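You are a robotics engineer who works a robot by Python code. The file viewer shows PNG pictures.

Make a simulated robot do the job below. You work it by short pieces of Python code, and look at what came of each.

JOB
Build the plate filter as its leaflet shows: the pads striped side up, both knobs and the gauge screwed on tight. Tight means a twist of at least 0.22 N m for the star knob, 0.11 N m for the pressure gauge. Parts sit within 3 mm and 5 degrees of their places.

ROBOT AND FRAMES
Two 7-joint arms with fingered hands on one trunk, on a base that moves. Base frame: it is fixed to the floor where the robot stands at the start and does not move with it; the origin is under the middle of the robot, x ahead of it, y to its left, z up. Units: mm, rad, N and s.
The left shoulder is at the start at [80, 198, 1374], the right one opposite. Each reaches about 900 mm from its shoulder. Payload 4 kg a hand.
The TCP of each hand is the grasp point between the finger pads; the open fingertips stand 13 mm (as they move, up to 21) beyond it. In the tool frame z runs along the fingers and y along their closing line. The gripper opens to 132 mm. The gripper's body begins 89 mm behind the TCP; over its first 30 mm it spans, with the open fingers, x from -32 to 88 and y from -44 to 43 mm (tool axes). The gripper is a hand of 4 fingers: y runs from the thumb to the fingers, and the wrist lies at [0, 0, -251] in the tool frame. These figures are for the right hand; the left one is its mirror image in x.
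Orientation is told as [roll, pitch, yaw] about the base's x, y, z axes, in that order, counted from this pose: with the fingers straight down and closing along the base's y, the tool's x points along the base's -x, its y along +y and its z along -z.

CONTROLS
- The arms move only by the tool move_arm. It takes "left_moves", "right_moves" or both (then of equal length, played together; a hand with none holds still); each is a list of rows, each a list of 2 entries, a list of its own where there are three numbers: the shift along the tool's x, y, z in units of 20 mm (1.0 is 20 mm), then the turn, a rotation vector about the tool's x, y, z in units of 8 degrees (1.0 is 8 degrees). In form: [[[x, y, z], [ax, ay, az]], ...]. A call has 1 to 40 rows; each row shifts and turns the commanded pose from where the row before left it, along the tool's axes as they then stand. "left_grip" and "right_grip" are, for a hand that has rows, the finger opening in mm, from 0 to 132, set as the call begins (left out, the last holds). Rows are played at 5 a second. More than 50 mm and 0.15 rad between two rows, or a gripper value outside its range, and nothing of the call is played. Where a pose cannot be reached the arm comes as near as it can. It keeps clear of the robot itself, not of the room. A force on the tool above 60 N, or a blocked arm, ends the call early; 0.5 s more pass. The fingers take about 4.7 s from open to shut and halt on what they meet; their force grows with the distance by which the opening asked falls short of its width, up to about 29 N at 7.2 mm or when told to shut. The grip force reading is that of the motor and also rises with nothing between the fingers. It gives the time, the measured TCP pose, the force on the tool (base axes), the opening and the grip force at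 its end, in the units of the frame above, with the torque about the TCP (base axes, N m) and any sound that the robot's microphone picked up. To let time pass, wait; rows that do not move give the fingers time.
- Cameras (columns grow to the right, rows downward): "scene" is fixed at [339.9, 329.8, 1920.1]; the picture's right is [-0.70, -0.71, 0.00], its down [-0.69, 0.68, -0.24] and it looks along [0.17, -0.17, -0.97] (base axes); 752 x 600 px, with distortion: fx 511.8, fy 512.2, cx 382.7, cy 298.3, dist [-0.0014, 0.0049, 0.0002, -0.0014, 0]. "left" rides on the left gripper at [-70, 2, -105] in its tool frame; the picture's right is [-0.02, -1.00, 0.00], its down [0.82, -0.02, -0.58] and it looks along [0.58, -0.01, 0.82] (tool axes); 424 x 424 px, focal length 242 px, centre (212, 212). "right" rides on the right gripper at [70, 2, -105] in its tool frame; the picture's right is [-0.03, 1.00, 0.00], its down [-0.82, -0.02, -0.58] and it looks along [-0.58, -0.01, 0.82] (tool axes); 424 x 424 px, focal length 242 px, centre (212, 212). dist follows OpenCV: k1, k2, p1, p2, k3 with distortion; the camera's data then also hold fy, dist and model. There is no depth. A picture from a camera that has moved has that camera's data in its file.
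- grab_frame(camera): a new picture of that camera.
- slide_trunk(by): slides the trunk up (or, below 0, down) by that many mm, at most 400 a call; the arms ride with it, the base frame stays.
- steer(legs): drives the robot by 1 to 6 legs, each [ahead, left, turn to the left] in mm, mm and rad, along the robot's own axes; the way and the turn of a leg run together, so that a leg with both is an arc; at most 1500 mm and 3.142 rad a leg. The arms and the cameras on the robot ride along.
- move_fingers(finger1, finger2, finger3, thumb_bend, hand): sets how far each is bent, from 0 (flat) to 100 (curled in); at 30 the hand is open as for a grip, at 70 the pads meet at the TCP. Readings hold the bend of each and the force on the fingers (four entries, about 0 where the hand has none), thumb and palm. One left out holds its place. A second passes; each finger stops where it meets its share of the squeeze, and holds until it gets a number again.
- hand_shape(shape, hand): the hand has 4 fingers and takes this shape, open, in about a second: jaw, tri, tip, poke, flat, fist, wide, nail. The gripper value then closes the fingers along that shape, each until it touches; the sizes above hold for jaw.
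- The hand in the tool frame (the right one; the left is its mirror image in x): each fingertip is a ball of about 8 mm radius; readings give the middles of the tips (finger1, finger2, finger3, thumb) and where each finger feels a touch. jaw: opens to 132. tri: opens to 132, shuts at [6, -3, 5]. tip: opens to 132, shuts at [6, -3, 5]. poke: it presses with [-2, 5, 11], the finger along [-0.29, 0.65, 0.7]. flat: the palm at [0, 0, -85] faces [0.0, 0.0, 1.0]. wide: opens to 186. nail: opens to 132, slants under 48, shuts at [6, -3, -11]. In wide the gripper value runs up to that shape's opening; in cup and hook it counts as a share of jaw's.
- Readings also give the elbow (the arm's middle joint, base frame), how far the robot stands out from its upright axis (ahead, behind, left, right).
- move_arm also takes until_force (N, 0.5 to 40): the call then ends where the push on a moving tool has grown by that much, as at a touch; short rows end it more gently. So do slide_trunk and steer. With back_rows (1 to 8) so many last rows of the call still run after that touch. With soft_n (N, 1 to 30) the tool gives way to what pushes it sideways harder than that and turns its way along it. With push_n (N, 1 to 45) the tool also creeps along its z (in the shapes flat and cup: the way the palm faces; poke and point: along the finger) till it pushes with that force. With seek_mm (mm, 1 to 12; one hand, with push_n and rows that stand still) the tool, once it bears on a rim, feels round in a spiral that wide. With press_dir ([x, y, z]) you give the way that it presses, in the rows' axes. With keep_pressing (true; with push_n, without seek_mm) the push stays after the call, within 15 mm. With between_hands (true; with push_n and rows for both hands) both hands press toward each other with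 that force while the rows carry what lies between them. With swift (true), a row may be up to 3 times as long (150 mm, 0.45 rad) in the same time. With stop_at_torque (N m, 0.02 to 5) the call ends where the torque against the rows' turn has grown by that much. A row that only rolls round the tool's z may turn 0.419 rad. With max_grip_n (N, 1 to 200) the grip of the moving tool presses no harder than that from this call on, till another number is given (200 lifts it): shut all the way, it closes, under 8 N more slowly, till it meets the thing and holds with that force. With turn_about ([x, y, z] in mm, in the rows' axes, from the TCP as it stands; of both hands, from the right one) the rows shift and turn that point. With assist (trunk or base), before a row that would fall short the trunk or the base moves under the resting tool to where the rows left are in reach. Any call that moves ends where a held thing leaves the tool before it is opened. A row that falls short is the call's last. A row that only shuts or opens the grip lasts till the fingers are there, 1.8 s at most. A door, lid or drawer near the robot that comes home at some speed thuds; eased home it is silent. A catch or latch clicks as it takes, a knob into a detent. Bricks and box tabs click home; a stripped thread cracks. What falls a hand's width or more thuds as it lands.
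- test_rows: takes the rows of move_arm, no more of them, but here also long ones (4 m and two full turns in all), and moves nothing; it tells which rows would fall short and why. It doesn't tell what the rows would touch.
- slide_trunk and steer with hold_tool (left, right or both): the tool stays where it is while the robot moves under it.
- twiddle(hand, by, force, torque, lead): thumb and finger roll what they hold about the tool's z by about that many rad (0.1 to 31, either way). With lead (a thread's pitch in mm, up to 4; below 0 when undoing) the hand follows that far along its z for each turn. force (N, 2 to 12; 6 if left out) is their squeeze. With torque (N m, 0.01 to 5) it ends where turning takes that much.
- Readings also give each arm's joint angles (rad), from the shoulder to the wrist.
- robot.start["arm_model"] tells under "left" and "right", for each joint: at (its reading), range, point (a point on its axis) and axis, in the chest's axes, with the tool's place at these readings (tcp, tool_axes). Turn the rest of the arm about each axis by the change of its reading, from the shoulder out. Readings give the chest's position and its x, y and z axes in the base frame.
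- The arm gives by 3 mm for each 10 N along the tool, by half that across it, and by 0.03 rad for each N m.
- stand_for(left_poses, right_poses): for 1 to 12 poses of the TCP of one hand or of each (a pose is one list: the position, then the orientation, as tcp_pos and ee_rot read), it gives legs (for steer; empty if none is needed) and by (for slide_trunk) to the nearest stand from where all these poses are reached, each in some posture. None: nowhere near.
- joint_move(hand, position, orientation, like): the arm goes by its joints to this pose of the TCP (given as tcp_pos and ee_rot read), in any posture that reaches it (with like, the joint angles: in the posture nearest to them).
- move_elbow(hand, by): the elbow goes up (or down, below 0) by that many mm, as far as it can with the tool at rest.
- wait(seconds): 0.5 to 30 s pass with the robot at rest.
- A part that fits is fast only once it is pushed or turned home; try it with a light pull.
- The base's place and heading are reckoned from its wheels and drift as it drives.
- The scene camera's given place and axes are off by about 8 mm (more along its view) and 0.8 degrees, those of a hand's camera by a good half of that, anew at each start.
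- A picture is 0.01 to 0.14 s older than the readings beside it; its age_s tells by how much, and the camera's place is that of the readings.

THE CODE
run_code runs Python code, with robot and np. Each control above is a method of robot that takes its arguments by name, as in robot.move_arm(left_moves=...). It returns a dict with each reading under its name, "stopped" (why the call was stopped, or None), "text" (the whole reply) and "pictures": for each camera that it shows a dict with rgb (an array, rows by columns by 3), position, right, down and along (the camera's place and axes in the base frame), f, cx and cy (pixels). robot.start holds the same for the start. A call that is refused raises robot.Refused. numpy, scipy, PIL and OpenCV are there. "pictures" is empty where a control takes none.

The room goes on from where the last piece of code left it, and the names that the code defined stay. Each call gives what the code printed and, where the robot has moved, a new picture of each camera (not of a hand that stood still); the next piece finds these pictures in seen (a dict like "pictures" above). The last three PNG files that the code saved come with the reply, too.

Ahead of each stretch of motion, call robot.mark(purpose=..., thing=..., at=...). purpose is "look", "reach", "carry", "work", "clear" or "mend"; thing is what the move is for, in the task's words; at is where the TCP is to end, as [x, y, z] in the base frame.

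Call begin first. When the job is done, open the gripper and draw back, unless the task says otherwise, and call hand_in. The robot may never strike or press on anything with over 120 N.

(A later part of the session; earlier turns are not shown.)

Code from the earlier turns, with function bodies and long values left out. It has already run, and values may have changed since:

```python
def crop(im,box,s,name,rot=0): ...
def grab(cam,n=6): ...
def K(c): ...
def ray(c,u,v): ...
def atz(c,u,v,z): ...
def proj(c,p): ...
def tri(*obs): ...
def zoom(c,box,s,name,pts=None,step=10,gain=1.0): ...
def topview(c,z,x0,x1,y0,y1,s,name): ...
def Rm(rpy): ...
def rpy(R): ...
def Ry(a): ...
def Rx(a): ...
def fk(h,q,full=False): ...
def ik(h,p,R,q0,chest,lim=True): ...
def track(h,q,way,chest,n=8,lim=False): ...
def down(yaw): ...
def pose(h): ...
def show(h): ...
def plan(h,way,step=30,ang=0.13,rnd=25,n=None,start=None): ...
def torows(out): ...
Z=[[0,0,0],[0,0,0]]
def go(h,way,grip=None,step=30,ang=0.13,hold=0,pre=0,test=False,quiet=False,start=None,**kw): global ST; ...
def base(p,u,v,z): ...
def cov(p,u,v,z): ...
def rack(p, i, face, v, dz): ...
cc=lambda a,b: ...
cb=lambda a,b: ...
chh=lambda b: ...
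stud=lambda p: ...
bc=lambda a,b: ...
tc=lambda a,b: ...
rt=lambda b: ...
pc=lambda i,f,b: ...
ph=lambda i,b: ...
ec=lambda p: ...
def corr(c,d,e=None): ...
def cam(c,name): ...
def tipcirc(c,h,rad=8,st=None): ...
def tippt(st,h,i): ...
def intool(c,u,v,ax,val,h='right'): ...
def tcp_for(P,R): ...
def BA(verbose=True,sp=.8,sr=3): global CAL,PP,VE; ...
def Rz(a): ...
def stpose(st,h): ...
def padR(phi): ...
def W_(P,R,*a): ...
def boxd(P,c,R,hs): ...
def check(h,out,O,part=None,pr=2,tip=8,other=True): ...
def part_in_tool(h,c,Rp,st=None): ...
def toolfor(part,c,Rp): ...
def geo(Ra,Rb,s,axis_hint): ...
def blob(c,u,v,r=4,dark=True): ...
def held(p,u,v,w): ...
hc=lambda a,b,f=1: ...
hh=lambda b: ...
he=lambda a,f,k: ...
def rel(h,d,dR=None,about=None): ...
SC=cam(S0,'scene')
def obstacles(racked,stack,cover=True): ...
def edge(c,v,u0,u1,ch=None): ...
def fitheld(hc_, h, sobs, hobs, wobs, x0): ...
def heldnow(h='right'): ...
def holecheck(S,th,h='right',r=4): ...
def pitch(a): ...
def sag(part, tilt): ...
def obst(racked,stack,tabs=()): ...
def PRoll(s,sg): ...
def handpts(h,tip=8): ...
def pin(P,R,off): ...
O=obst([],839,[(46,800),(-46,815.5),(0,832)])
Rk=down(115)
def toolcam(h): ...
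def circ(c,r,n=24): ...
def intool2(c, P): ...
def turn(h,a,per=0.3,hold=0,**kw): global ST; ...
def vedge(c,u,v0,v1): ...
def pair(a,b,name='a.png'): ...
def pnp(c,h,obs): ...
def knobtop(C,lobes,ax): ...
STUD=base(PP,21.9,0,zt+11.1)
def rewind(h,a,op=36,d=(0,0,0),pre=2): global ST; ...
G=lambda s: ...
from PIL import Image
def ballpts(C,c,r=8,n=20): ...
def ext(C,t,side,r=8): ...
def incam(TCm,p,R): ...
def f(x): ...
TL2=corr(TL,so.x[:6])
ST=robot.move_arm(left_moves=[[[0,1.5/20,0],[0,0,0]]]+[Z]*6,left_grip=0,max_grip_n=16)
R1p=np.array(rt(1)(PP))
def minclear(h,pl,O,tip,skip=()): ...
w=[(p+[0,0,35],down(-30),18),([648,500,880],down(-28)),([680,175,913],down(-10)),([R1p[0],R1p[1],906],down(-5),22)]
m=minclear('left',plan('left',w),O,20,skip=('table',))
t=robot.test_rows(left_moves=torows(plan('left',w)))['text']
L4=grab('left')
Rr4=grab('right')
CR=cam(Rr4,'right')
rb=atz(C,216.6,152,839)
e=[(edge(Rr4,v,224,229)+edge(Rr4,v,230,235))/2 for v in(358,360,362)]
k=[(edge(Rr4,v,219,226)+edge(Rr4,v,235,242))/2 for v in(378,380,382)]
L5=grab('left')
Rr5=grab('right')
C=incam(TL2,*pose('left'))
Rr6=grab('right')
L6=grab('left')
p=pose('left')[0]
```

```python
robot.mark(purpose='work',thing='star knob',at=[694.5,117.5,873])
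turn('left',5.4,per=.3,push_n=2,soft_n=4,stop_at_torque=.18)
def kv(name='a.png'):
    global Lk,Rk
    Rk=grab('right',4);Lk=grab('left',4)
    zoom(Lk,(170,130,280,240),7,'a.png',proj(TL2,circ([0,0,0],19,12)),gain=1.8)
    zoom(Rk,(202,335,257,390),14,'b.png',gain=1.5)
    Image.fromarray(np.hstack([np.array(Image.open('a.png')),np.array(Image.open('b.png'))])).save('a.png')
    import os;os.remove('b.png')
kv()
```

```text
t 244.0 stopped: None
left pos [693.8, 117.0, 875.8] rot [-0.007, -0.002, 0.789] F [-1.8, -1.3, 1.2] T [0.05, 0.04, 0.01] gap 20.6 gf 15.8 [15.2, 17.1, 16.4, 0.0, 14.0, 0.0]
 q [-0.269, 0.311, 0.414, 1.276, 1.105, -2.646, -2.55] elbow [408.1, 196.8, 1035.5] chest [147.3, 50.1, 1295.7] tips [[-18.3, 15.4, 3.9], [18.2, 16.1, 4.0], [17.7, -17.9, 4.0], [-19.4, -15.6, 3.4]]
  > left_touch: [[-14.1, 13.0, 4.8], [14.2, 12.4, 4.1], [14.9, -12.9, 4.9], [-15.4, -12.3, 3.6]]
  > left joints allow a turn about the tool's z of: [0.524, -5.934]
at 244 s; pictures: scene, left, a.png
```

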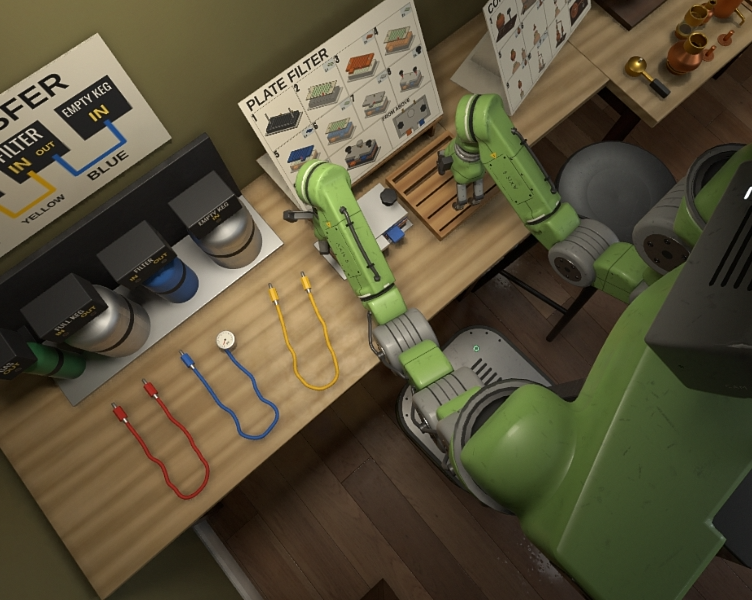

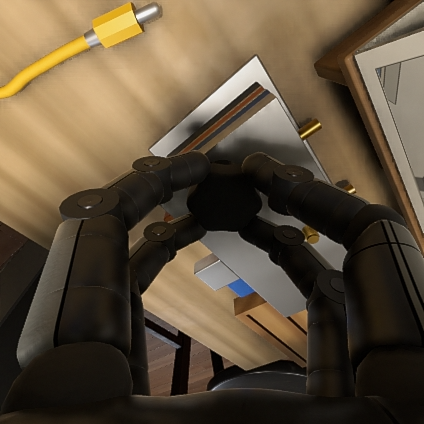

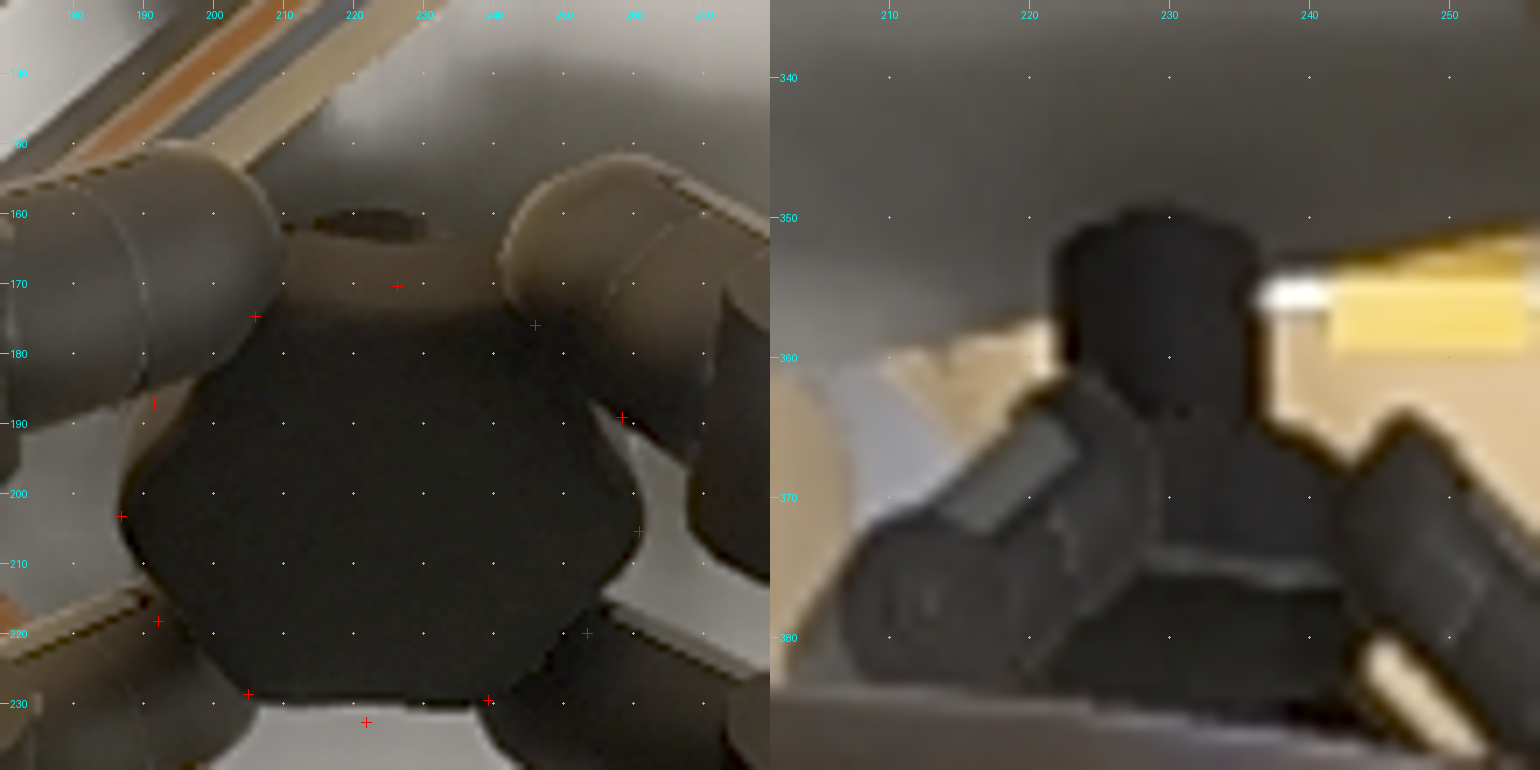

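```python
def stroke(h,a,dz=0.7,per=.3,gn=8,tq=.13,back=None,op=32,d=(0,0,0),nh=4):
    global ST
    if back:
        n=int(np.ceil(back/0.41));dd=pose(h)[1].T@np.array(d,float)
        ST=robot.move_arm(**{h+'_moves':[Z]+[[(dd/20).tolist(),[0,0,0]]]+[[[0,0,0],[0,0,float(-np.degrees(back/n)/8)]]]*n,h+'_grip':op})
        print('back',ST['time_s'],ST['stopped'],ST[h+'_tcp_pos'],ST[h+'_finger_gap'],ST[h+'_joint angles'][6])
        if ST['stopped']: return False
        ST=robot.move_arm(**{h+'_moves':[Z]*nh,h+'_grip':0},max_grip_n=gn)
        print('grip',ST['time_s'],ST[h+'_finger_gap'],ST[h+'_finger forces'],ST[h+'_wrist_force'],ST.get(h+'_touch'))
    n=int(np.ceil(a/per-1e-6))
    ST=robot.move_arm(**{h+'_moves':[[[0,0,dz/n/20],[0,0,float(np.degrees(a/n)/8)]]]*n},stop_at_torque=tq)
    print('turn',ST['time_s'],ST['stopped'],ST[h+'_tcp_pos'],ST[h+'_ee_rot'],'F',ST[h+'_wrist_force'],'T',ST[h+'_torque'],ST[h+'_finger_gap'],ST[h+'_finger forces'],[l for l in ST['text'].split('\n') if 'sound' in l or 'hear' in l])
    return not ST['stopped']
ok=stroke('left',5.236,back=5.236,d=(-.3,-.2,0))
kv()
```

```text
back 248.3 None [694.3, 117.1, 876.4] 30.8 2.353
grip 250.1 19.2 [5.7, 5.9, 5.9, 0.0, 5.1, 0.1] [0.2, 0.3, 0.3] [[-13.6, 13.1, 5.8], [15.0, 13.0, 5.6], [13.9, -13.5, 5.3], [-14.0, -13.3, 5.1]]
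turn 254.2 None [693.0, 117.8, 874.5] [0.001, 0.001, 0.79] F [-1.2, 2.7, 0.1] T [0.05, 0.02, 0.0] 18.7 [7.3, 8.4, 7.2, 0.0, 7.4, 0.0] []
at 254 s; pictures: scene, a.png
```

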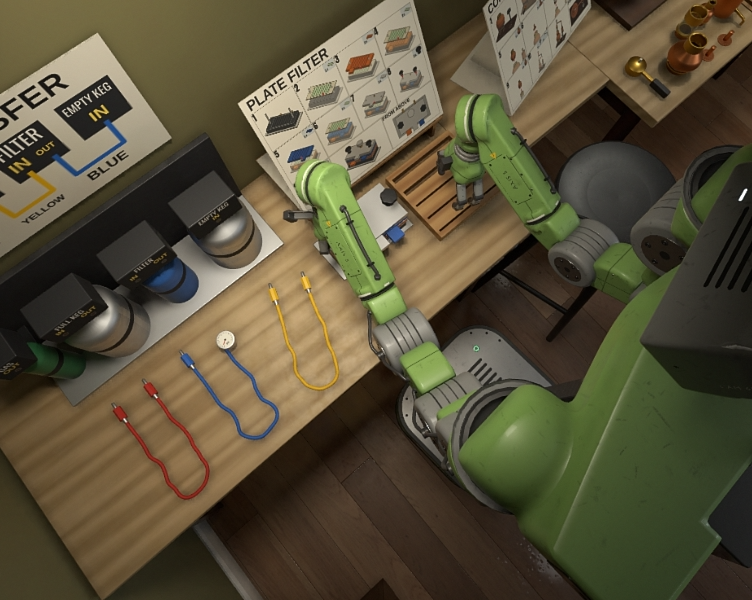

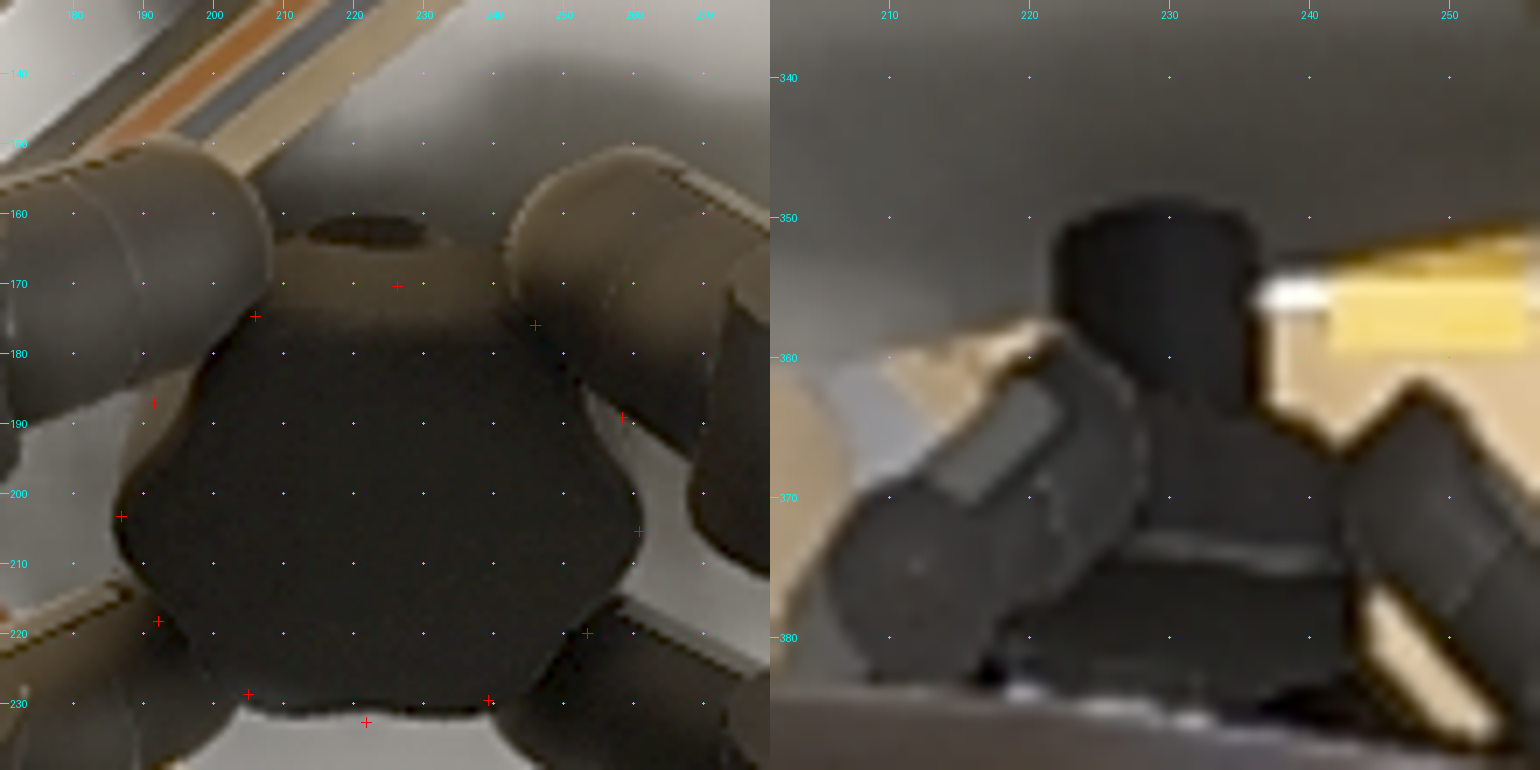

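```python
for i in range(3):
    ok=stroke('left',5.236,back=5.236,dz=0.4)
    if not ok: break
print(i,ok);kv()
```

```text
back 258.6 None [693.7, 119.1, 878.2] 32.6 2.307
grip 260.3 21.9 [5.9, 5.9, 6.3, 0.0, 4.8, 0.0] [0.0, 0.1, 0.0] [[-14.7, 13.1, 4.9], [13.8, 11.6, 5.1], [14.5, -12.7, 5.0], [-15.0, -12.7, 4.6]]
turn 264.5 None [692.2, 118.2, 875.9] [0.002, 0.001, 0.796] F [-2.2, -1.4, -0.2] T [0.0, -0.01, 0.04] 21.2 [6.6, 6.3, 7.0, 0.0, 4.8, 0.1] []
back 268.9 None [694.0, 117.2, 875.7] 31.0 2.255
grip 271.1 20.8 [6.0, 6.5, 6.8, 0.1, 7.0, 0.0] [2.5, -0.7, -0.3] [[-13.5, 13.5, 4.5], [13.4, 14.0, 4.4], [14.7, -12.8, 5.1], [-13.9, -12.1, 4.8]]
turn 275.5 None [693.3, 117.7, 874.7] [0.0, -0.001, 0.796] F [-0.2, 1.3, -1.0] T [0.01, -0.03, 0.06] 18.2 [6.7, 7.2, 6.6, 0.0, 6.2, 0.0] []
back 279.8 None [691.5, 118.6, 878.6] 32.6 2.299
grip 281.5 19.1 [5.7, 6.2, 5.5, 0.1, 5.5, 0.1] [0.2, 0.0, -0.2] [[-14.0, 13.7, 5.3], [14.6, 13.9, 5.9], [14.3, -12.0, 5.5], [-14.5, -12.6, 5.3]]
turn 285.7 None [693.1, 117.4, 876.9] [-0.001, 0.002, 0.797] F [-1.5, -1.5, 0.5] T [-0.04, -0.02, 0.06] 18.5 [5.7, 8.6, 6.6, 0.0, 7.9, 0.0] []
2 True
at 286 s; pictures: scene, a.png
```

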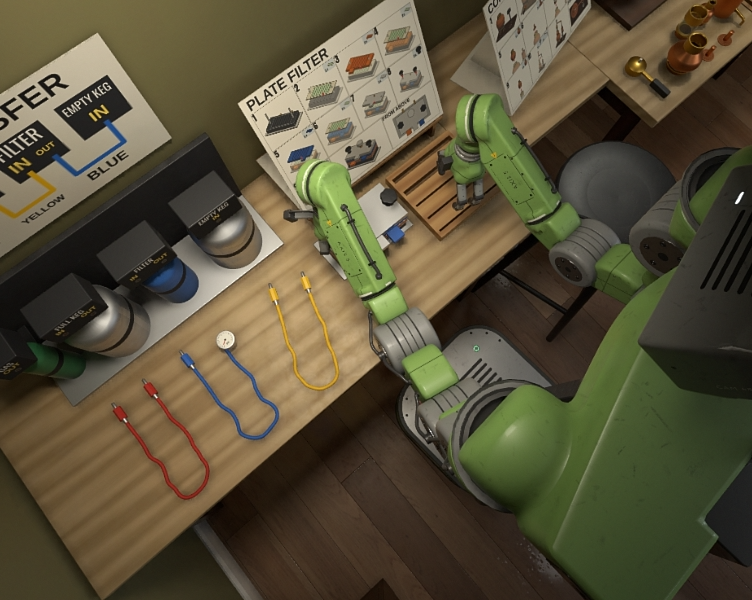

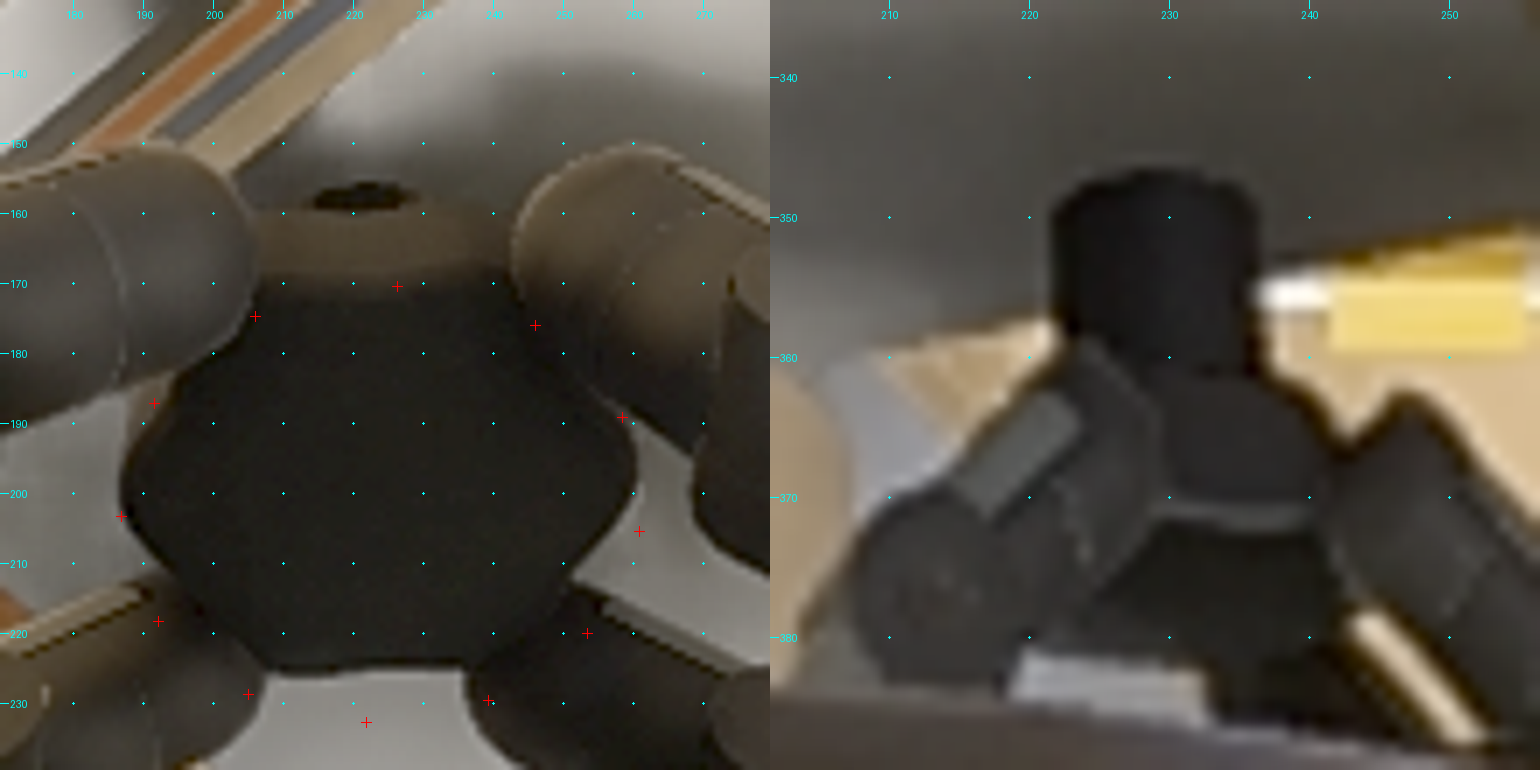

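```python
rewind('left',5.3,op=32,d=(0,0,-4.5))
kv()
```

```text
t 290.0 stopped: None
left pos [692.6, 117.4, 872.7] rot [0.002, 0.0, -0.19] F [0.5, -0.5, 0.4] T [0.02, 0.02, 0.03] gap 32.0 gf 0.1 [0.1, 0.1, 0.0, 0.0, 0.0, 0.1]
 q [-0.272, 0.026, 1.368, 0.288, 0.698, -2.072, 2.354] elbow [393.2, 200.0, 1125.0] chest [147.2, 50.7, 1288.2] tips [[-17.7, 24.2, 5.3], [17.8, 24.0, 5.8], [19.3, -24.1, 4.8], [-18.2, -24.7, 5.1]]
  > left joints allow a turn about the tool's z of: [5.76, -0.698]
at 290 s; pictures: scene, left, a.png
```

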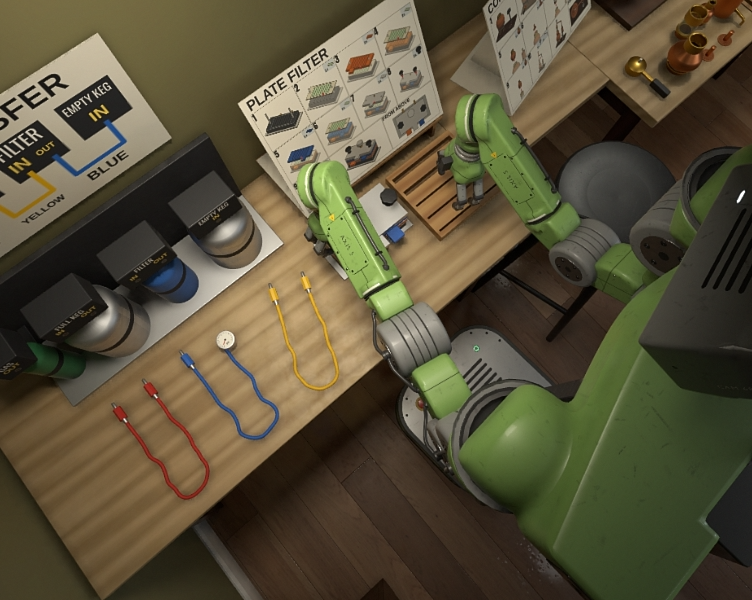

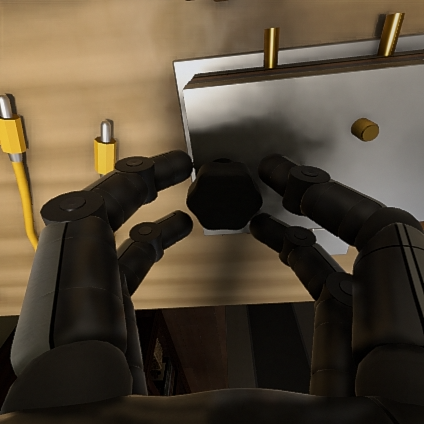

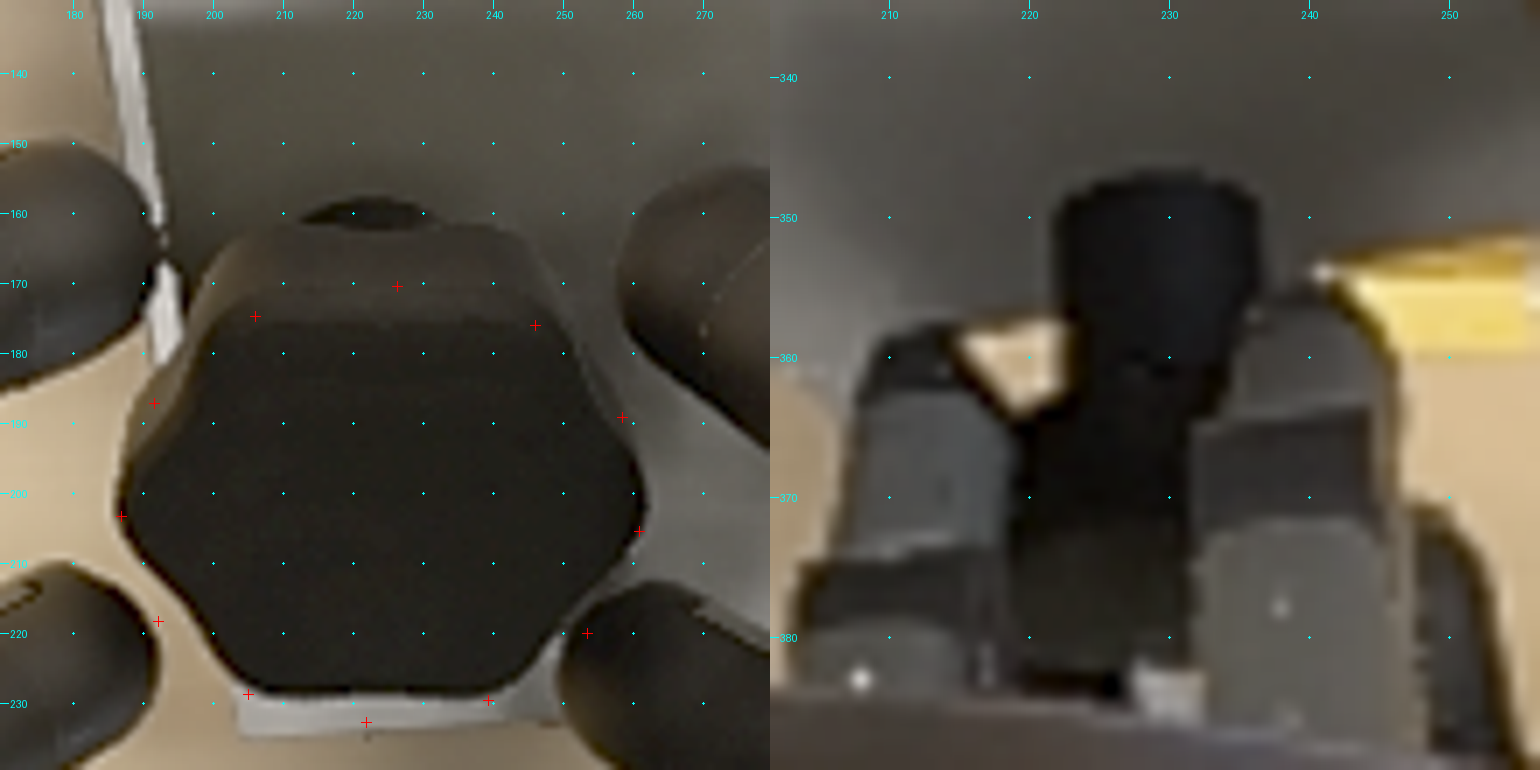

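```python
ST=robot.move_arm(left_moves=[[[-.5/20,0,0],[0,0,0]]]+[Z]*3,left_grip=0,max_grip_n=14);show('left')
rows=[[[0,0,0.03/20],[0,0,float(np.degrees(a)/8)]] for a in [.2]*12+[.1]*27]
ST=robot.move_arm(left_moves=rows,stop_at_torque=.17);show('left');kv()
```

```text
t 291.7 stopped: None
left pos [692.8, 117.5, 872.3] rot [0.002, -0.001, -0.195] F [-1.5, -1.7, -0.7] T [-0.01, 0.04, 0.0] gap 19.6 gf 14.0 [10.7, 12.1, 12.3, 0.0, 10.8, 0.0]
 q [-0.271, 0.028, 1.365, 0.288, 0.698, -2.07, 2.347] elbow [392.7, 200.7, 1126.5] chest [147.1, 50.4, 1288.2] tips [[-18.1, 16.2, 4.3], [17.8, 15.8, 4.4], [18.2, -17.2, 5.4], [-19.2, -15.7, 4.5]]
  > left_mean force: [-1.51, -1.07, -0.17]
  > left_touch: [[-15.5, 12.2, 4.6], [15.1, 13.1, 4.9], [15.8, -13.0, 5.5], [-14.7, -11.6, 5.1]]
  > left joints allow a turn about the tool's z of: [5.76, -0.698]
t 293.2 stopped: stopped in row 5 (left hand): the torque grew by the amount asked; the commanded pose is now the measured one
left pos [693.7, 118.7, 872.5] rot [0.004, 0.0, -0.954] F [-1.5, -0.5, 0.2] T [-0.02, 0.0, -0.2] gap 18.4 gf 14.1 [16.4, 13.1, 18.9, 0.0, 16.3, 0.0]
 q [-0.271, 0.026, 1.3, 0.4, 0.735, -2.136, 1.625] elbow [394.3, 200.7, 1114.8] chest [148.0, 50.0, 1286.2] tips [[-18.1, 16.2, 4.3], [17.7, 14.7, 4.6], [18.2, -15.1, 5.4], [-19.6, -15.2, 3.7]]
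  > left_touch: [[-14.8, 12.9, 4.2], [14.2, 11.3, 4.6], [13.3, -12.7, 5.3], [-15.7, -11.7, 5.7]]
  > left joints allow a turn about the tool's z of: [5.061, -1.396]
  > stopped in row 5 (left hand): the torque grew by the amount asked; the commanded pose is now the measured one
at 293 s; pictures: scene, left, a.png
```

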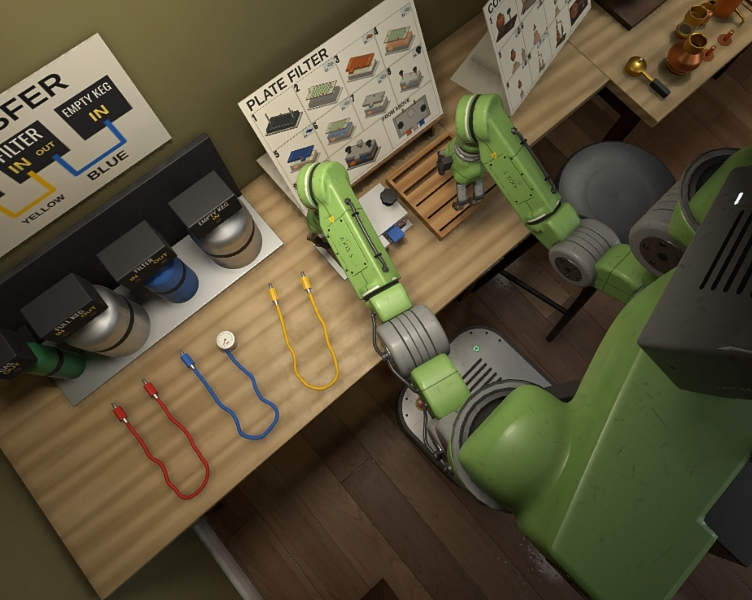

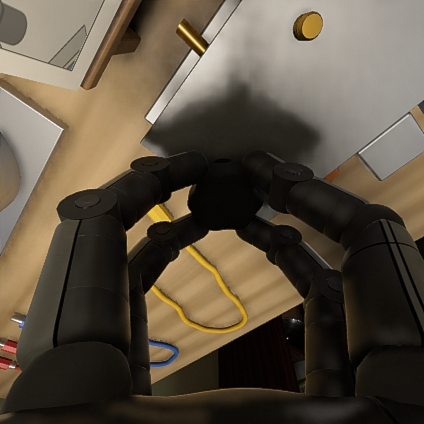

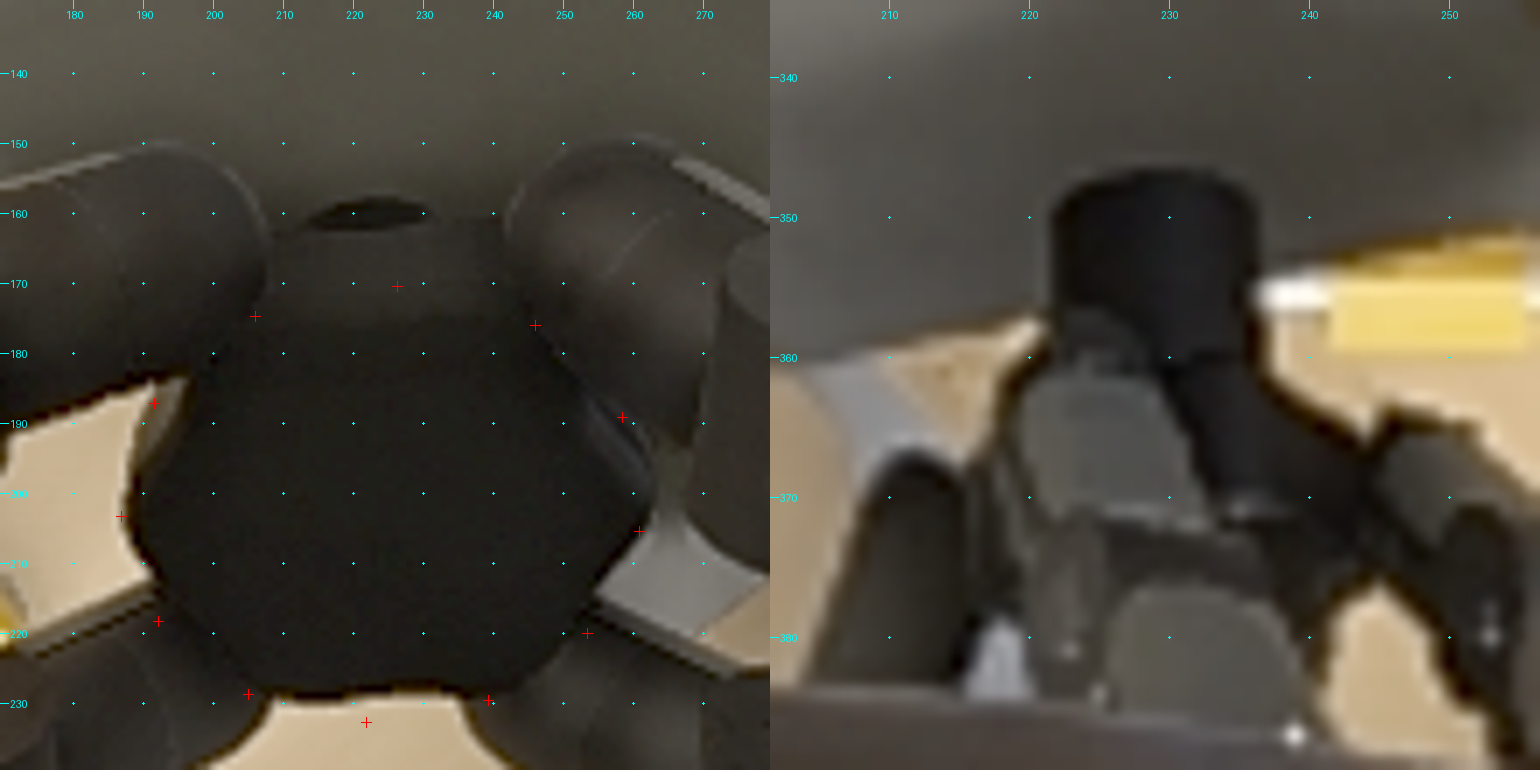

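```python
turn('left',0.14,per=.028,stop_at_torque=.55,hold=1)
```

```text
t 295.3 stopped: None
left pos [693.8, 118.5, 872.6] rot [0.001, -0.004, -1.079] F [-0.4, 1.8, 0.0] T [0.02, 0.01, 0.32] gap 17.7 gf 13.9 [12.4, 21.2, 13.8, 0.1, 20.9, 0.0]
 q [-0.269, 0.023, 1.293, 0.419, 0.745, -2.147, 1.504] elbow [393.3, 201.8, 1114.5] chest [149.3, 50.4, 1286.6] tips [[-18.1, 16.2, 4.3], [17.9, 14.2, 5.6], [18.2, -15.9, 5.4], [-19.6, -15.2, 3.7]]
  > left_touch: [[-13.5, 13.1, 5.5], [15.1, 12.0, 4.4], [13.2, -13.3, 4.5], [-16.0, -12.3, 6.0]]
  > left joints allow a turn about the tool's z of: [4.887, -1.571]
at 295 s; pictures: scene, left
```

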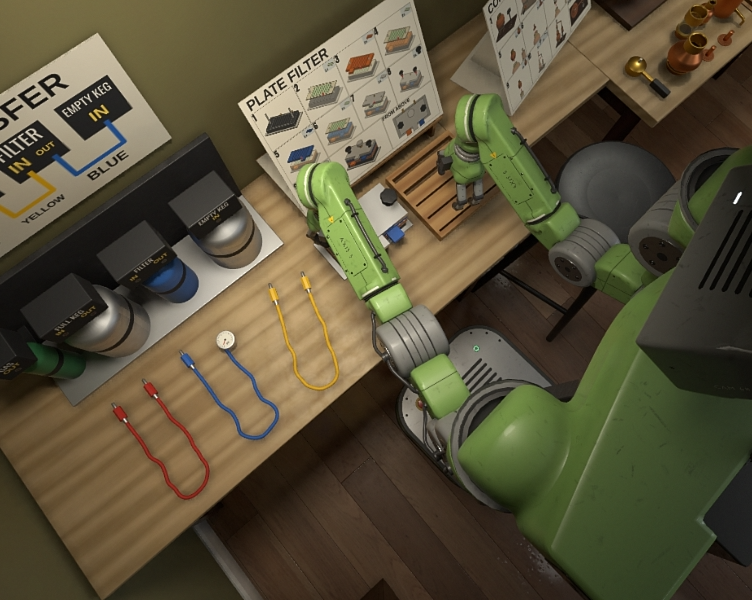

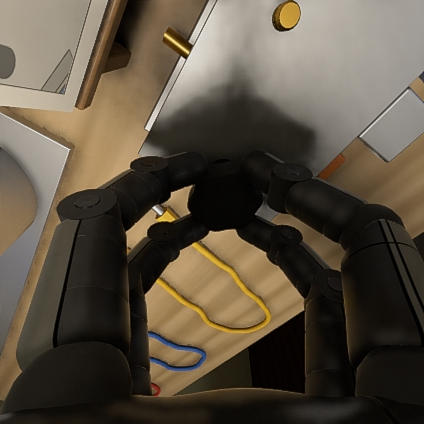

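```python
ST=robot.wait(seconds=0.5);show('left')
r_=robot.grab_frame(camera='left');print([k for k in r_])
kv();L7=Lk;STL7=dict(ST)
G=np.array([717,440.7,794.5])
# left-arm offsets seen so far: knob reading (638.0,594.8) vs scene (637.6,589.7); rod (693.2,117.8) vs (694.6,116.2)
Gl=G+[0,4,0]
O['knobL']=(np.array([693.5,117.5,856]),np.eye(3),[20,20,17])
p=pose('left')[0]
w=[(p+[0,0,30],None,15),([690,200,912],down(-62)),([705,400,870],down(-62)),([Gl[0],Gl[1],835],down(-62),22)]
check('left',plan('left',w),O,tip=33);go('left',w+[([Gl[0],Gl[1],792],down(-62))],test=True)
minclear('left',[(np.array([Gl[0],Gl[1],792]),down(-62))],O,33)
```

```text
t 295.8 stopped: None
left pos [693.8, 118.5, 872.6] rot [0.001, -0.004, -1.079] F [0.7, 0.9, -0.6] T [0.03, 0.0, 0.31] gap 17.7 gf 13.4 [12.6, 21.1, 13.9, 0.1, 21.1, 0.0]
 q [-0.269, 0.023, 1.293, 0.419, 0.745, -2.147, 1.504] elbow [393.3, 201.8, 1114.5] chest [149.3, 50.4, 1286.6] tips [[-18.1, 16.2, 4.3], [17.9, 14.2, 5.6], [18.2, -15.9, 5.4], [-19.6, -15.2, 3.7]]
  > left_mean force: [0.14, 1.58, -0.11]
  > left_touch: [[-13.5, 13.0, 5.1], [14.5, 11.9, 5.2], [15.2, -12.6, 5.3], [-15.9, -11.9, 5.7]]
['stopped', 'text', 'taken', 'pictures']
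0 [694. 118. 873.]  hand:knobL 2 [-0.27  0.03  1.29  0.42  0.74 -2.14  1.5 ] 0.0
1 [694. 118. 887.]  hand:knobL 6 [-0.27  0.03  1.32  0.4   0.77 -2.18  1.53] 0.0
2 [694. 123. 899.]  hand:knobL 14 [-0.26  0.02  1.36  0.39  0.79 -2.22  1.54] 0.0
3 [693. 144. 905.]  hand:knobL 20 [-0.22 -0.01  1.4   0.4   0.81 -2.25  1.52] 0.0
4 [691. 172. 909.]  hand:knobL 23 [-0.16 -0.04  1.43  0.42  0.82 -2.27  1.48] 0.0
5 [691. 200. 910.]  hand:knobL 37 [-0.1  -0.07  1.44  0.44  0.83 -2.29  1.43] 0.0
6 [692. 228. 906.]  hand:kegs 40 [-0.04 -0.07  1.43  0.46  0.83 -2.29  1.37] 0.0
7 [694. 255. 900.]  hand:kegs 40 [ 0.01 -0.06  1.4   0.47  0.82 -2.27  1.3 ] 0.0
8 [696. 283. 895.]  hand:kegs 39 [ 0.07 -0.04  1.36  0.48  0.81 -2.26  1.23] 0.0
9 [698. 311. 889.]  hand:kegs 39 [ 0.13 -0.01  1.31  0.49  0.8  -2.24  1.16] 0.0
10 [700. 339. 883.]  hand:kegs 39 [ 0.19  0.02  1.26  0.49  0.79 -2.22  1.09] 0.0
11 [702. 366. 877.]  hand:kegs 39 [ 0.24  0.07  1.21  0.49  0.78 -2.2   1.02] 0.0
12 [705. 393. 870.]  hand:kegs 38 [ 0.29  0.12  1.14  0.48  0.76 -2.17  0.95] 0.0
13 [708. 413. 860.]  hand:kegs 36 [ 0.33  0.18  1.07  0.47  0.73 -2.13  0.89] 0.0
14 [713. 429. 848.]  hand:kegs 33 [ 0.36  0.24  0.98  0.46  0.7  -2.07  0.83] 0.0
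15 [717. 445. 835.]  hand:kegs 29 [ 0.38  0.31  0.9   0.44  0.67 -2.02  0.78] 0.0
16 every row is in reach
left fingertips at the last pose, as now bent (base frame): [[744.0, 436.0, 788.0], [725.0, 467.0, 788.0], [699.0, 453.0, 788.0], [717.0, 420.0, 788.0]]
[('table', 18), ('kegs', 29), ('knobL', 228), ('stack', 239)]
at 296 s; pictures: scene, a.png
```

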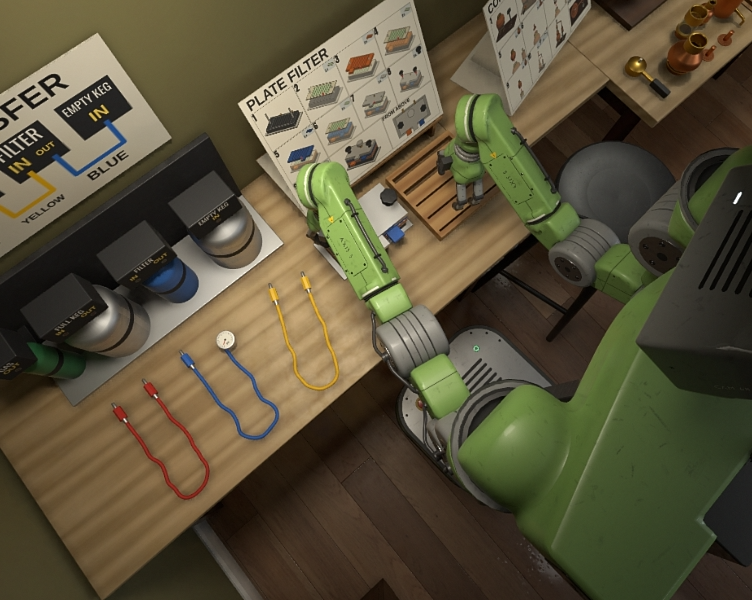

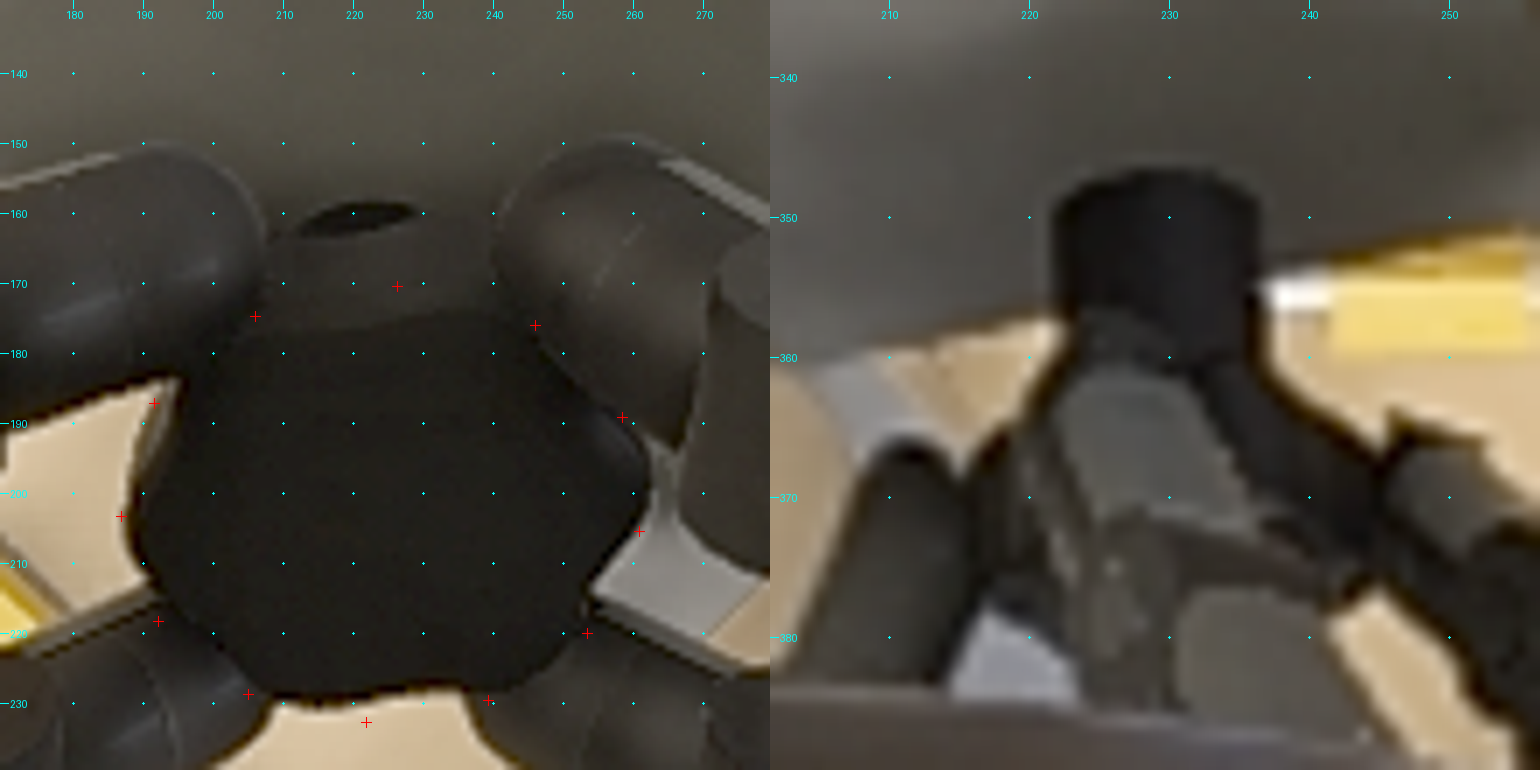

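```python
turn('left',0.025,per=.025,hold=1)
tz=ST['left_torque'][2]
assert 0.26<tz and 'crack' not in ST['text']
p=pose('left')[0]
robot.mark(purpose='clear',thing='star knob',at=(p+[0,0,30]).tolist())
go('left',[(p+[0,0,28],None,15)],grip=52,pre=3)
robot.mark(purpose='reach',thing='pressure gauge',at=[float(Gl[0]),float(Gl[1]),792])
w=[([690,200,910],down(-62)),([705,400,870],down(-62)),([Gl[0],Gl[1],833],down(-62),22)]
assert minclear('left',plan('left',w),O,34)>12
go('left',w,hold=1)
L8=grab('left');STL8=dict(ST);C=incam(TL2,*pose('left'))
zoom(L8,(140,100,310,260),6,'a.png',np.vstack([proj(C,circ(Gl,21,12)),proj(C,[Gl])[None]]),gain=1.2)
```

```text
t 296.7 stopped: None
left pos [693.8, 118.5, 872.5] rot [0.001, -0.001, -1.105] F [1.2, 1.8, -0.3] T [0.0, -0.03, 0.3] gap 17.7 gf 13.7 [12.8, 21.5, 13.8, 0.1, 21.4, 0.1]
 q [-0.269, 0.024, 1.29, 0.421, 0.747, -2.149, 1.48] elbow [397.2, 200.5, 1108.1] chest [149.2, 50.3, 1286.6] tips [[-18.1, 16.2, 4.3], [17.9, 14.2, 5.6], [18.2, -15.9, 5.4], [-19.6, -15.2, 3.7]]
  > left_touch: [[-14.4, 13.4, 4.7], [14.8, 12.7, 5.0], [13.9, -12.6, 5.2], [-16.5, -11.8, 5.3]]
  > left joints allow a turn about the tool's z of: [4.887, -1.571]
t 299.3 stopped: None
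left pos [693.3, 119.1, 900.5] rot [0.001, 0.001, -1.117] F [-0.5, 0.4, 0.5] T [-0.02, 0.01, 0.01] gap 52.5 gf 0.1 [0.1, 0.1, 0.0, 0.0, 0.1, 0.0]
 q [-0.269, 0.033, 1.361, 0.386, 0.792, -2.224, 1.517] elbow [397.4, 200.9, 1126.3] chest [148.9, 50.1, 1286.6] tips [[-17.9, 34.3, 4.7], [17.7, 34.1, 5.0], [18.6, -33.9, 5.5], [-17.9, -34.1, 5.0]]
  > left joints allow a turn about the tool's z of: [4.887, -1.571]
[('knobL', 17), ('kegs', 29), ('rod1', 38), ('stack', 48)]
t 303.1 stopped: None
left pos [720.0, 445.5, 832.2] rot [0.0, 0.001, -1.082] F [0.6, 0.9, 0.5] T [-0.03, -0.04, 0.01] gap 52.5 gf 0.1 [0.0, 0.0, 0.1, 0.0, 0.0, 0.1]
 q [0.38, 0.328, 0.915, 0.375, 0.648, -1.976, 0.757] elbow [434.4, 329.2, 1108.4] chest [148.1, 52.0, 1285.8] tips [[-17.9, 34.3, 4.7], [17.7, 34.1, 5.0], [18.6, -33.9, 5.5], [-17.9, -34.1, 5.0]]
  > left joints allow a turn about the tool's z of: [3.84, -2.269]
at 303 s; pictures: scene, left, a.png
```

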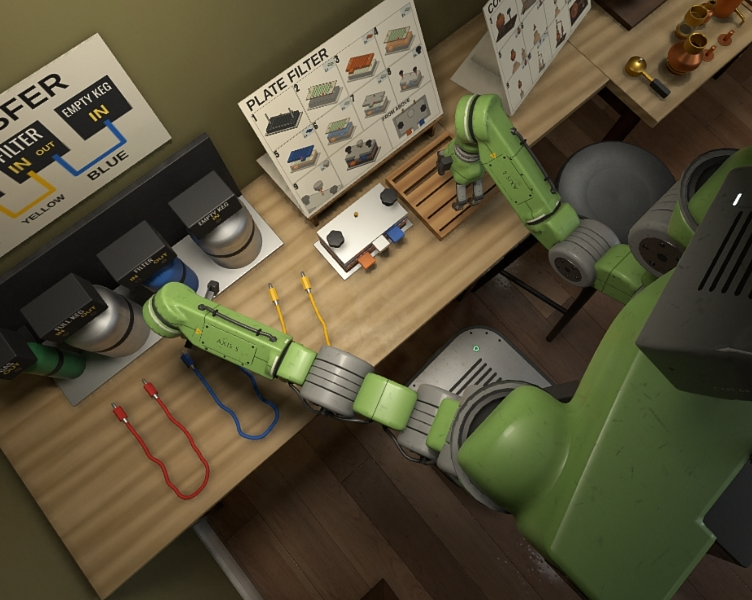

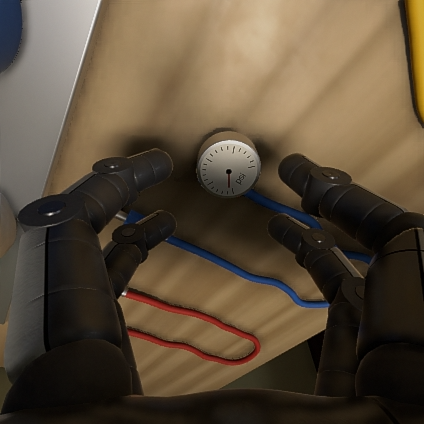

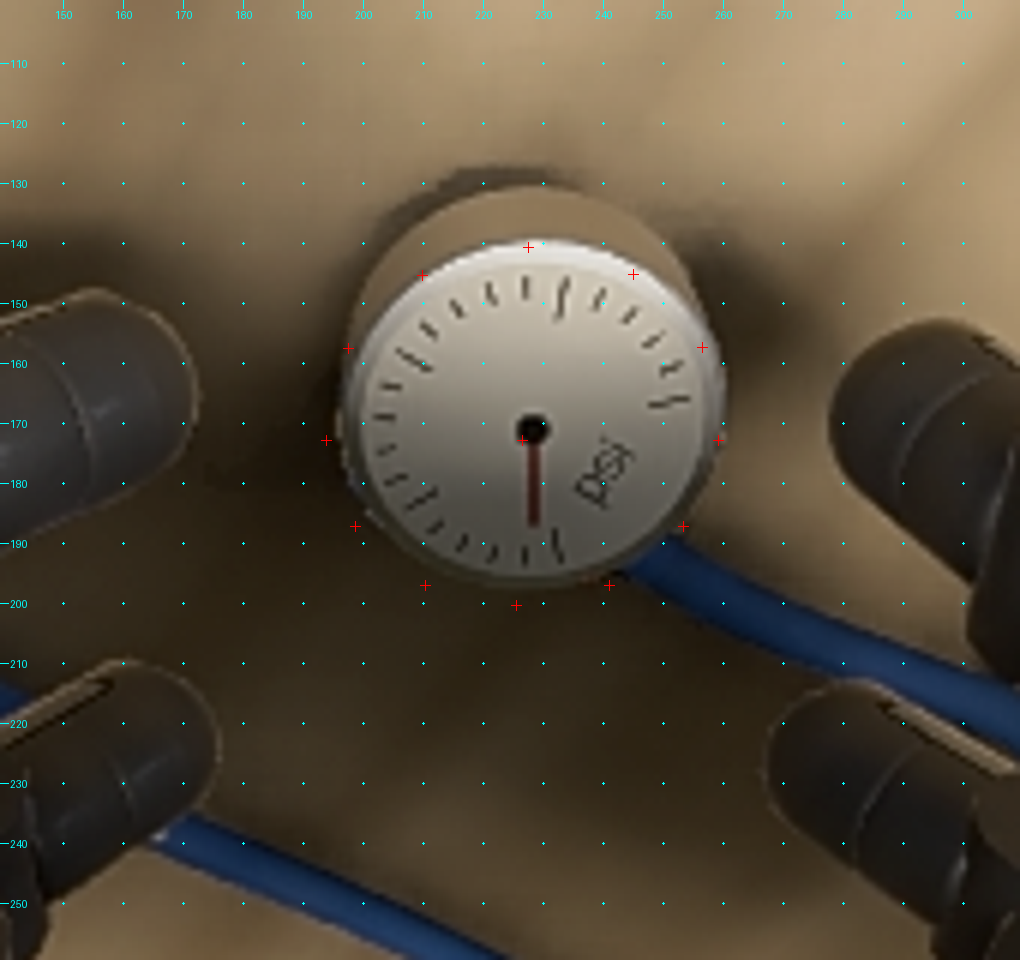

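```python
p=pose('left')[0]
rim=[(196,170),(260.3,168),(229.5,139.3),(227,197.3),(205,149),(251,148),(250,189.5)]
for z in(789,791,793,795):
    c0=atz(C,228.3,171,z);print(z,c0,c0-p,[round(float(np.linalg.norm(atz(C,*uv,z)-c0)),1) for uv in rim])
Rr8=grab('right');CR=cam(Rr8,'right')
print(tri((C,228.3,171),(SC,224.5,339.1)), tri((C,228.3,171),(CR,275.9-.8,390.8-1.2)))
c0=atz(C,228.3,171,793);dd=(C['position']-c0)*[1,1,0];dd/=np.linalg.norm(dd)
print([ (hh,proj(C,c0+dd*21-[0,0,hh]).round(1)) for hh in(0,12,14,16,18,20)])
# sweep at the stud
SL=np.array(STUD)[:2]+[-1,1.5]
O2={k:v for k,v in O.items() if k not in('stud','rod1','rod-1')}
for z in(868,872,880):
    minclear('left',[(np.array([*SL,z]),down(y)) for y in range(0,-360,-5)],O2,27)
check('left',[(np.array([*SL,872]),down(y)) for y in (-62,-40,-15,-60,-110,-160,-210,-260,-315)],O2,tip=27)
```

```text
789 [715.1  445.11 789.  ] [ -4.9   -0.39 -43.2 ] [21.4, 21.1, 21.3, 20.5, 21.4, 20.8, 21.1]
791 [715.7  444.34 791.  ] [ -4.3   -1.16 -41.2 ] [21.1, 20.8, 21.0, 20.2, 21.1, 20.6, 20.8]
793 [716.29 443.57 793.  ] [ -3.71  -1.93 -39.2 ] [20.9, 20.5, 20.7, 20.0, 20.8, 20.3, 20.5]
795 [716.89 442.8  795.  ] [ -3.11  -2.7  -37.2 ] [20.6, 20.2, 20.4, 19.7, 20.6, 20.0, 20.2]
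(array([717.04, 441.54, 796.39]), [0.8, 0.8]) (array([718.9 , 442.73, 790.95]), [3.3, 3.3])
[(0, array([224.8, 139.1])), (12, array([224.1, 132.8])), (14, array([224. , 131.9])), (16, array([223.8, 130.9])), (18, array([223.7, 130. ])), (20, array([223.6, 129.1]))]
[('knobR', 6), ('knobL', 7), ('stack', 16), ('leaflet', 25)]
[('knobR', 7), ('knobL', 9), ('stack', 20), ('leaflet', 27)]
[('knobR', 12), ('knobL', 14), ('stack', 28), ('leaflet', 31)]
0 [710.  39. 872.]  hand:knobR 15 [-0.41  0.3   1.12  0.22  0.67 -2.02  1.57] 0.0
1 [710.  39. 872.]  hand:knobR 8 [-0.41  0.31  1.16  0.16  0.65 -1.98  1.94] 0.0
2 [710.  39. 872.]  hand:knobL 9 [-0.41  0.32  1.19  0.09  0.63 -1.95  2.35] 0.0
3 [710.  39. 872.]  hand:knobR 14 [-0.41  0.3   1.12  0.22  0.67 -2.02  1.61] 0.0
4 [710.  39. 872.]  hand:stack 20 [-0.41  0.3   1.04  0.36  0.71 -2.09  0.78] 0.0
5 [710.  39. 872.]  hand:knobR 7 [-0.41  0.31  0.94  0.5   0.76 -2.17 -0.05] 0.0
6 [710.  39. 872.]  hand:knobR 7 [-0.41  0.33  0.83  0.63  0.8  -2.24 -0.88] 0.0
7 [710.  39. 872.]  hand:stack 20 [-0.41  0.36  0.71  0.76  0.85 -2.31 -1.71] 0.0
8 [710.  39. 872.]  hand:knobL 11 [-0.41  0.4   0.58  0.89  0.9  -2.38 -2.62] 0.0
at 303 s; pictures: none, as the robot has not moved
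```

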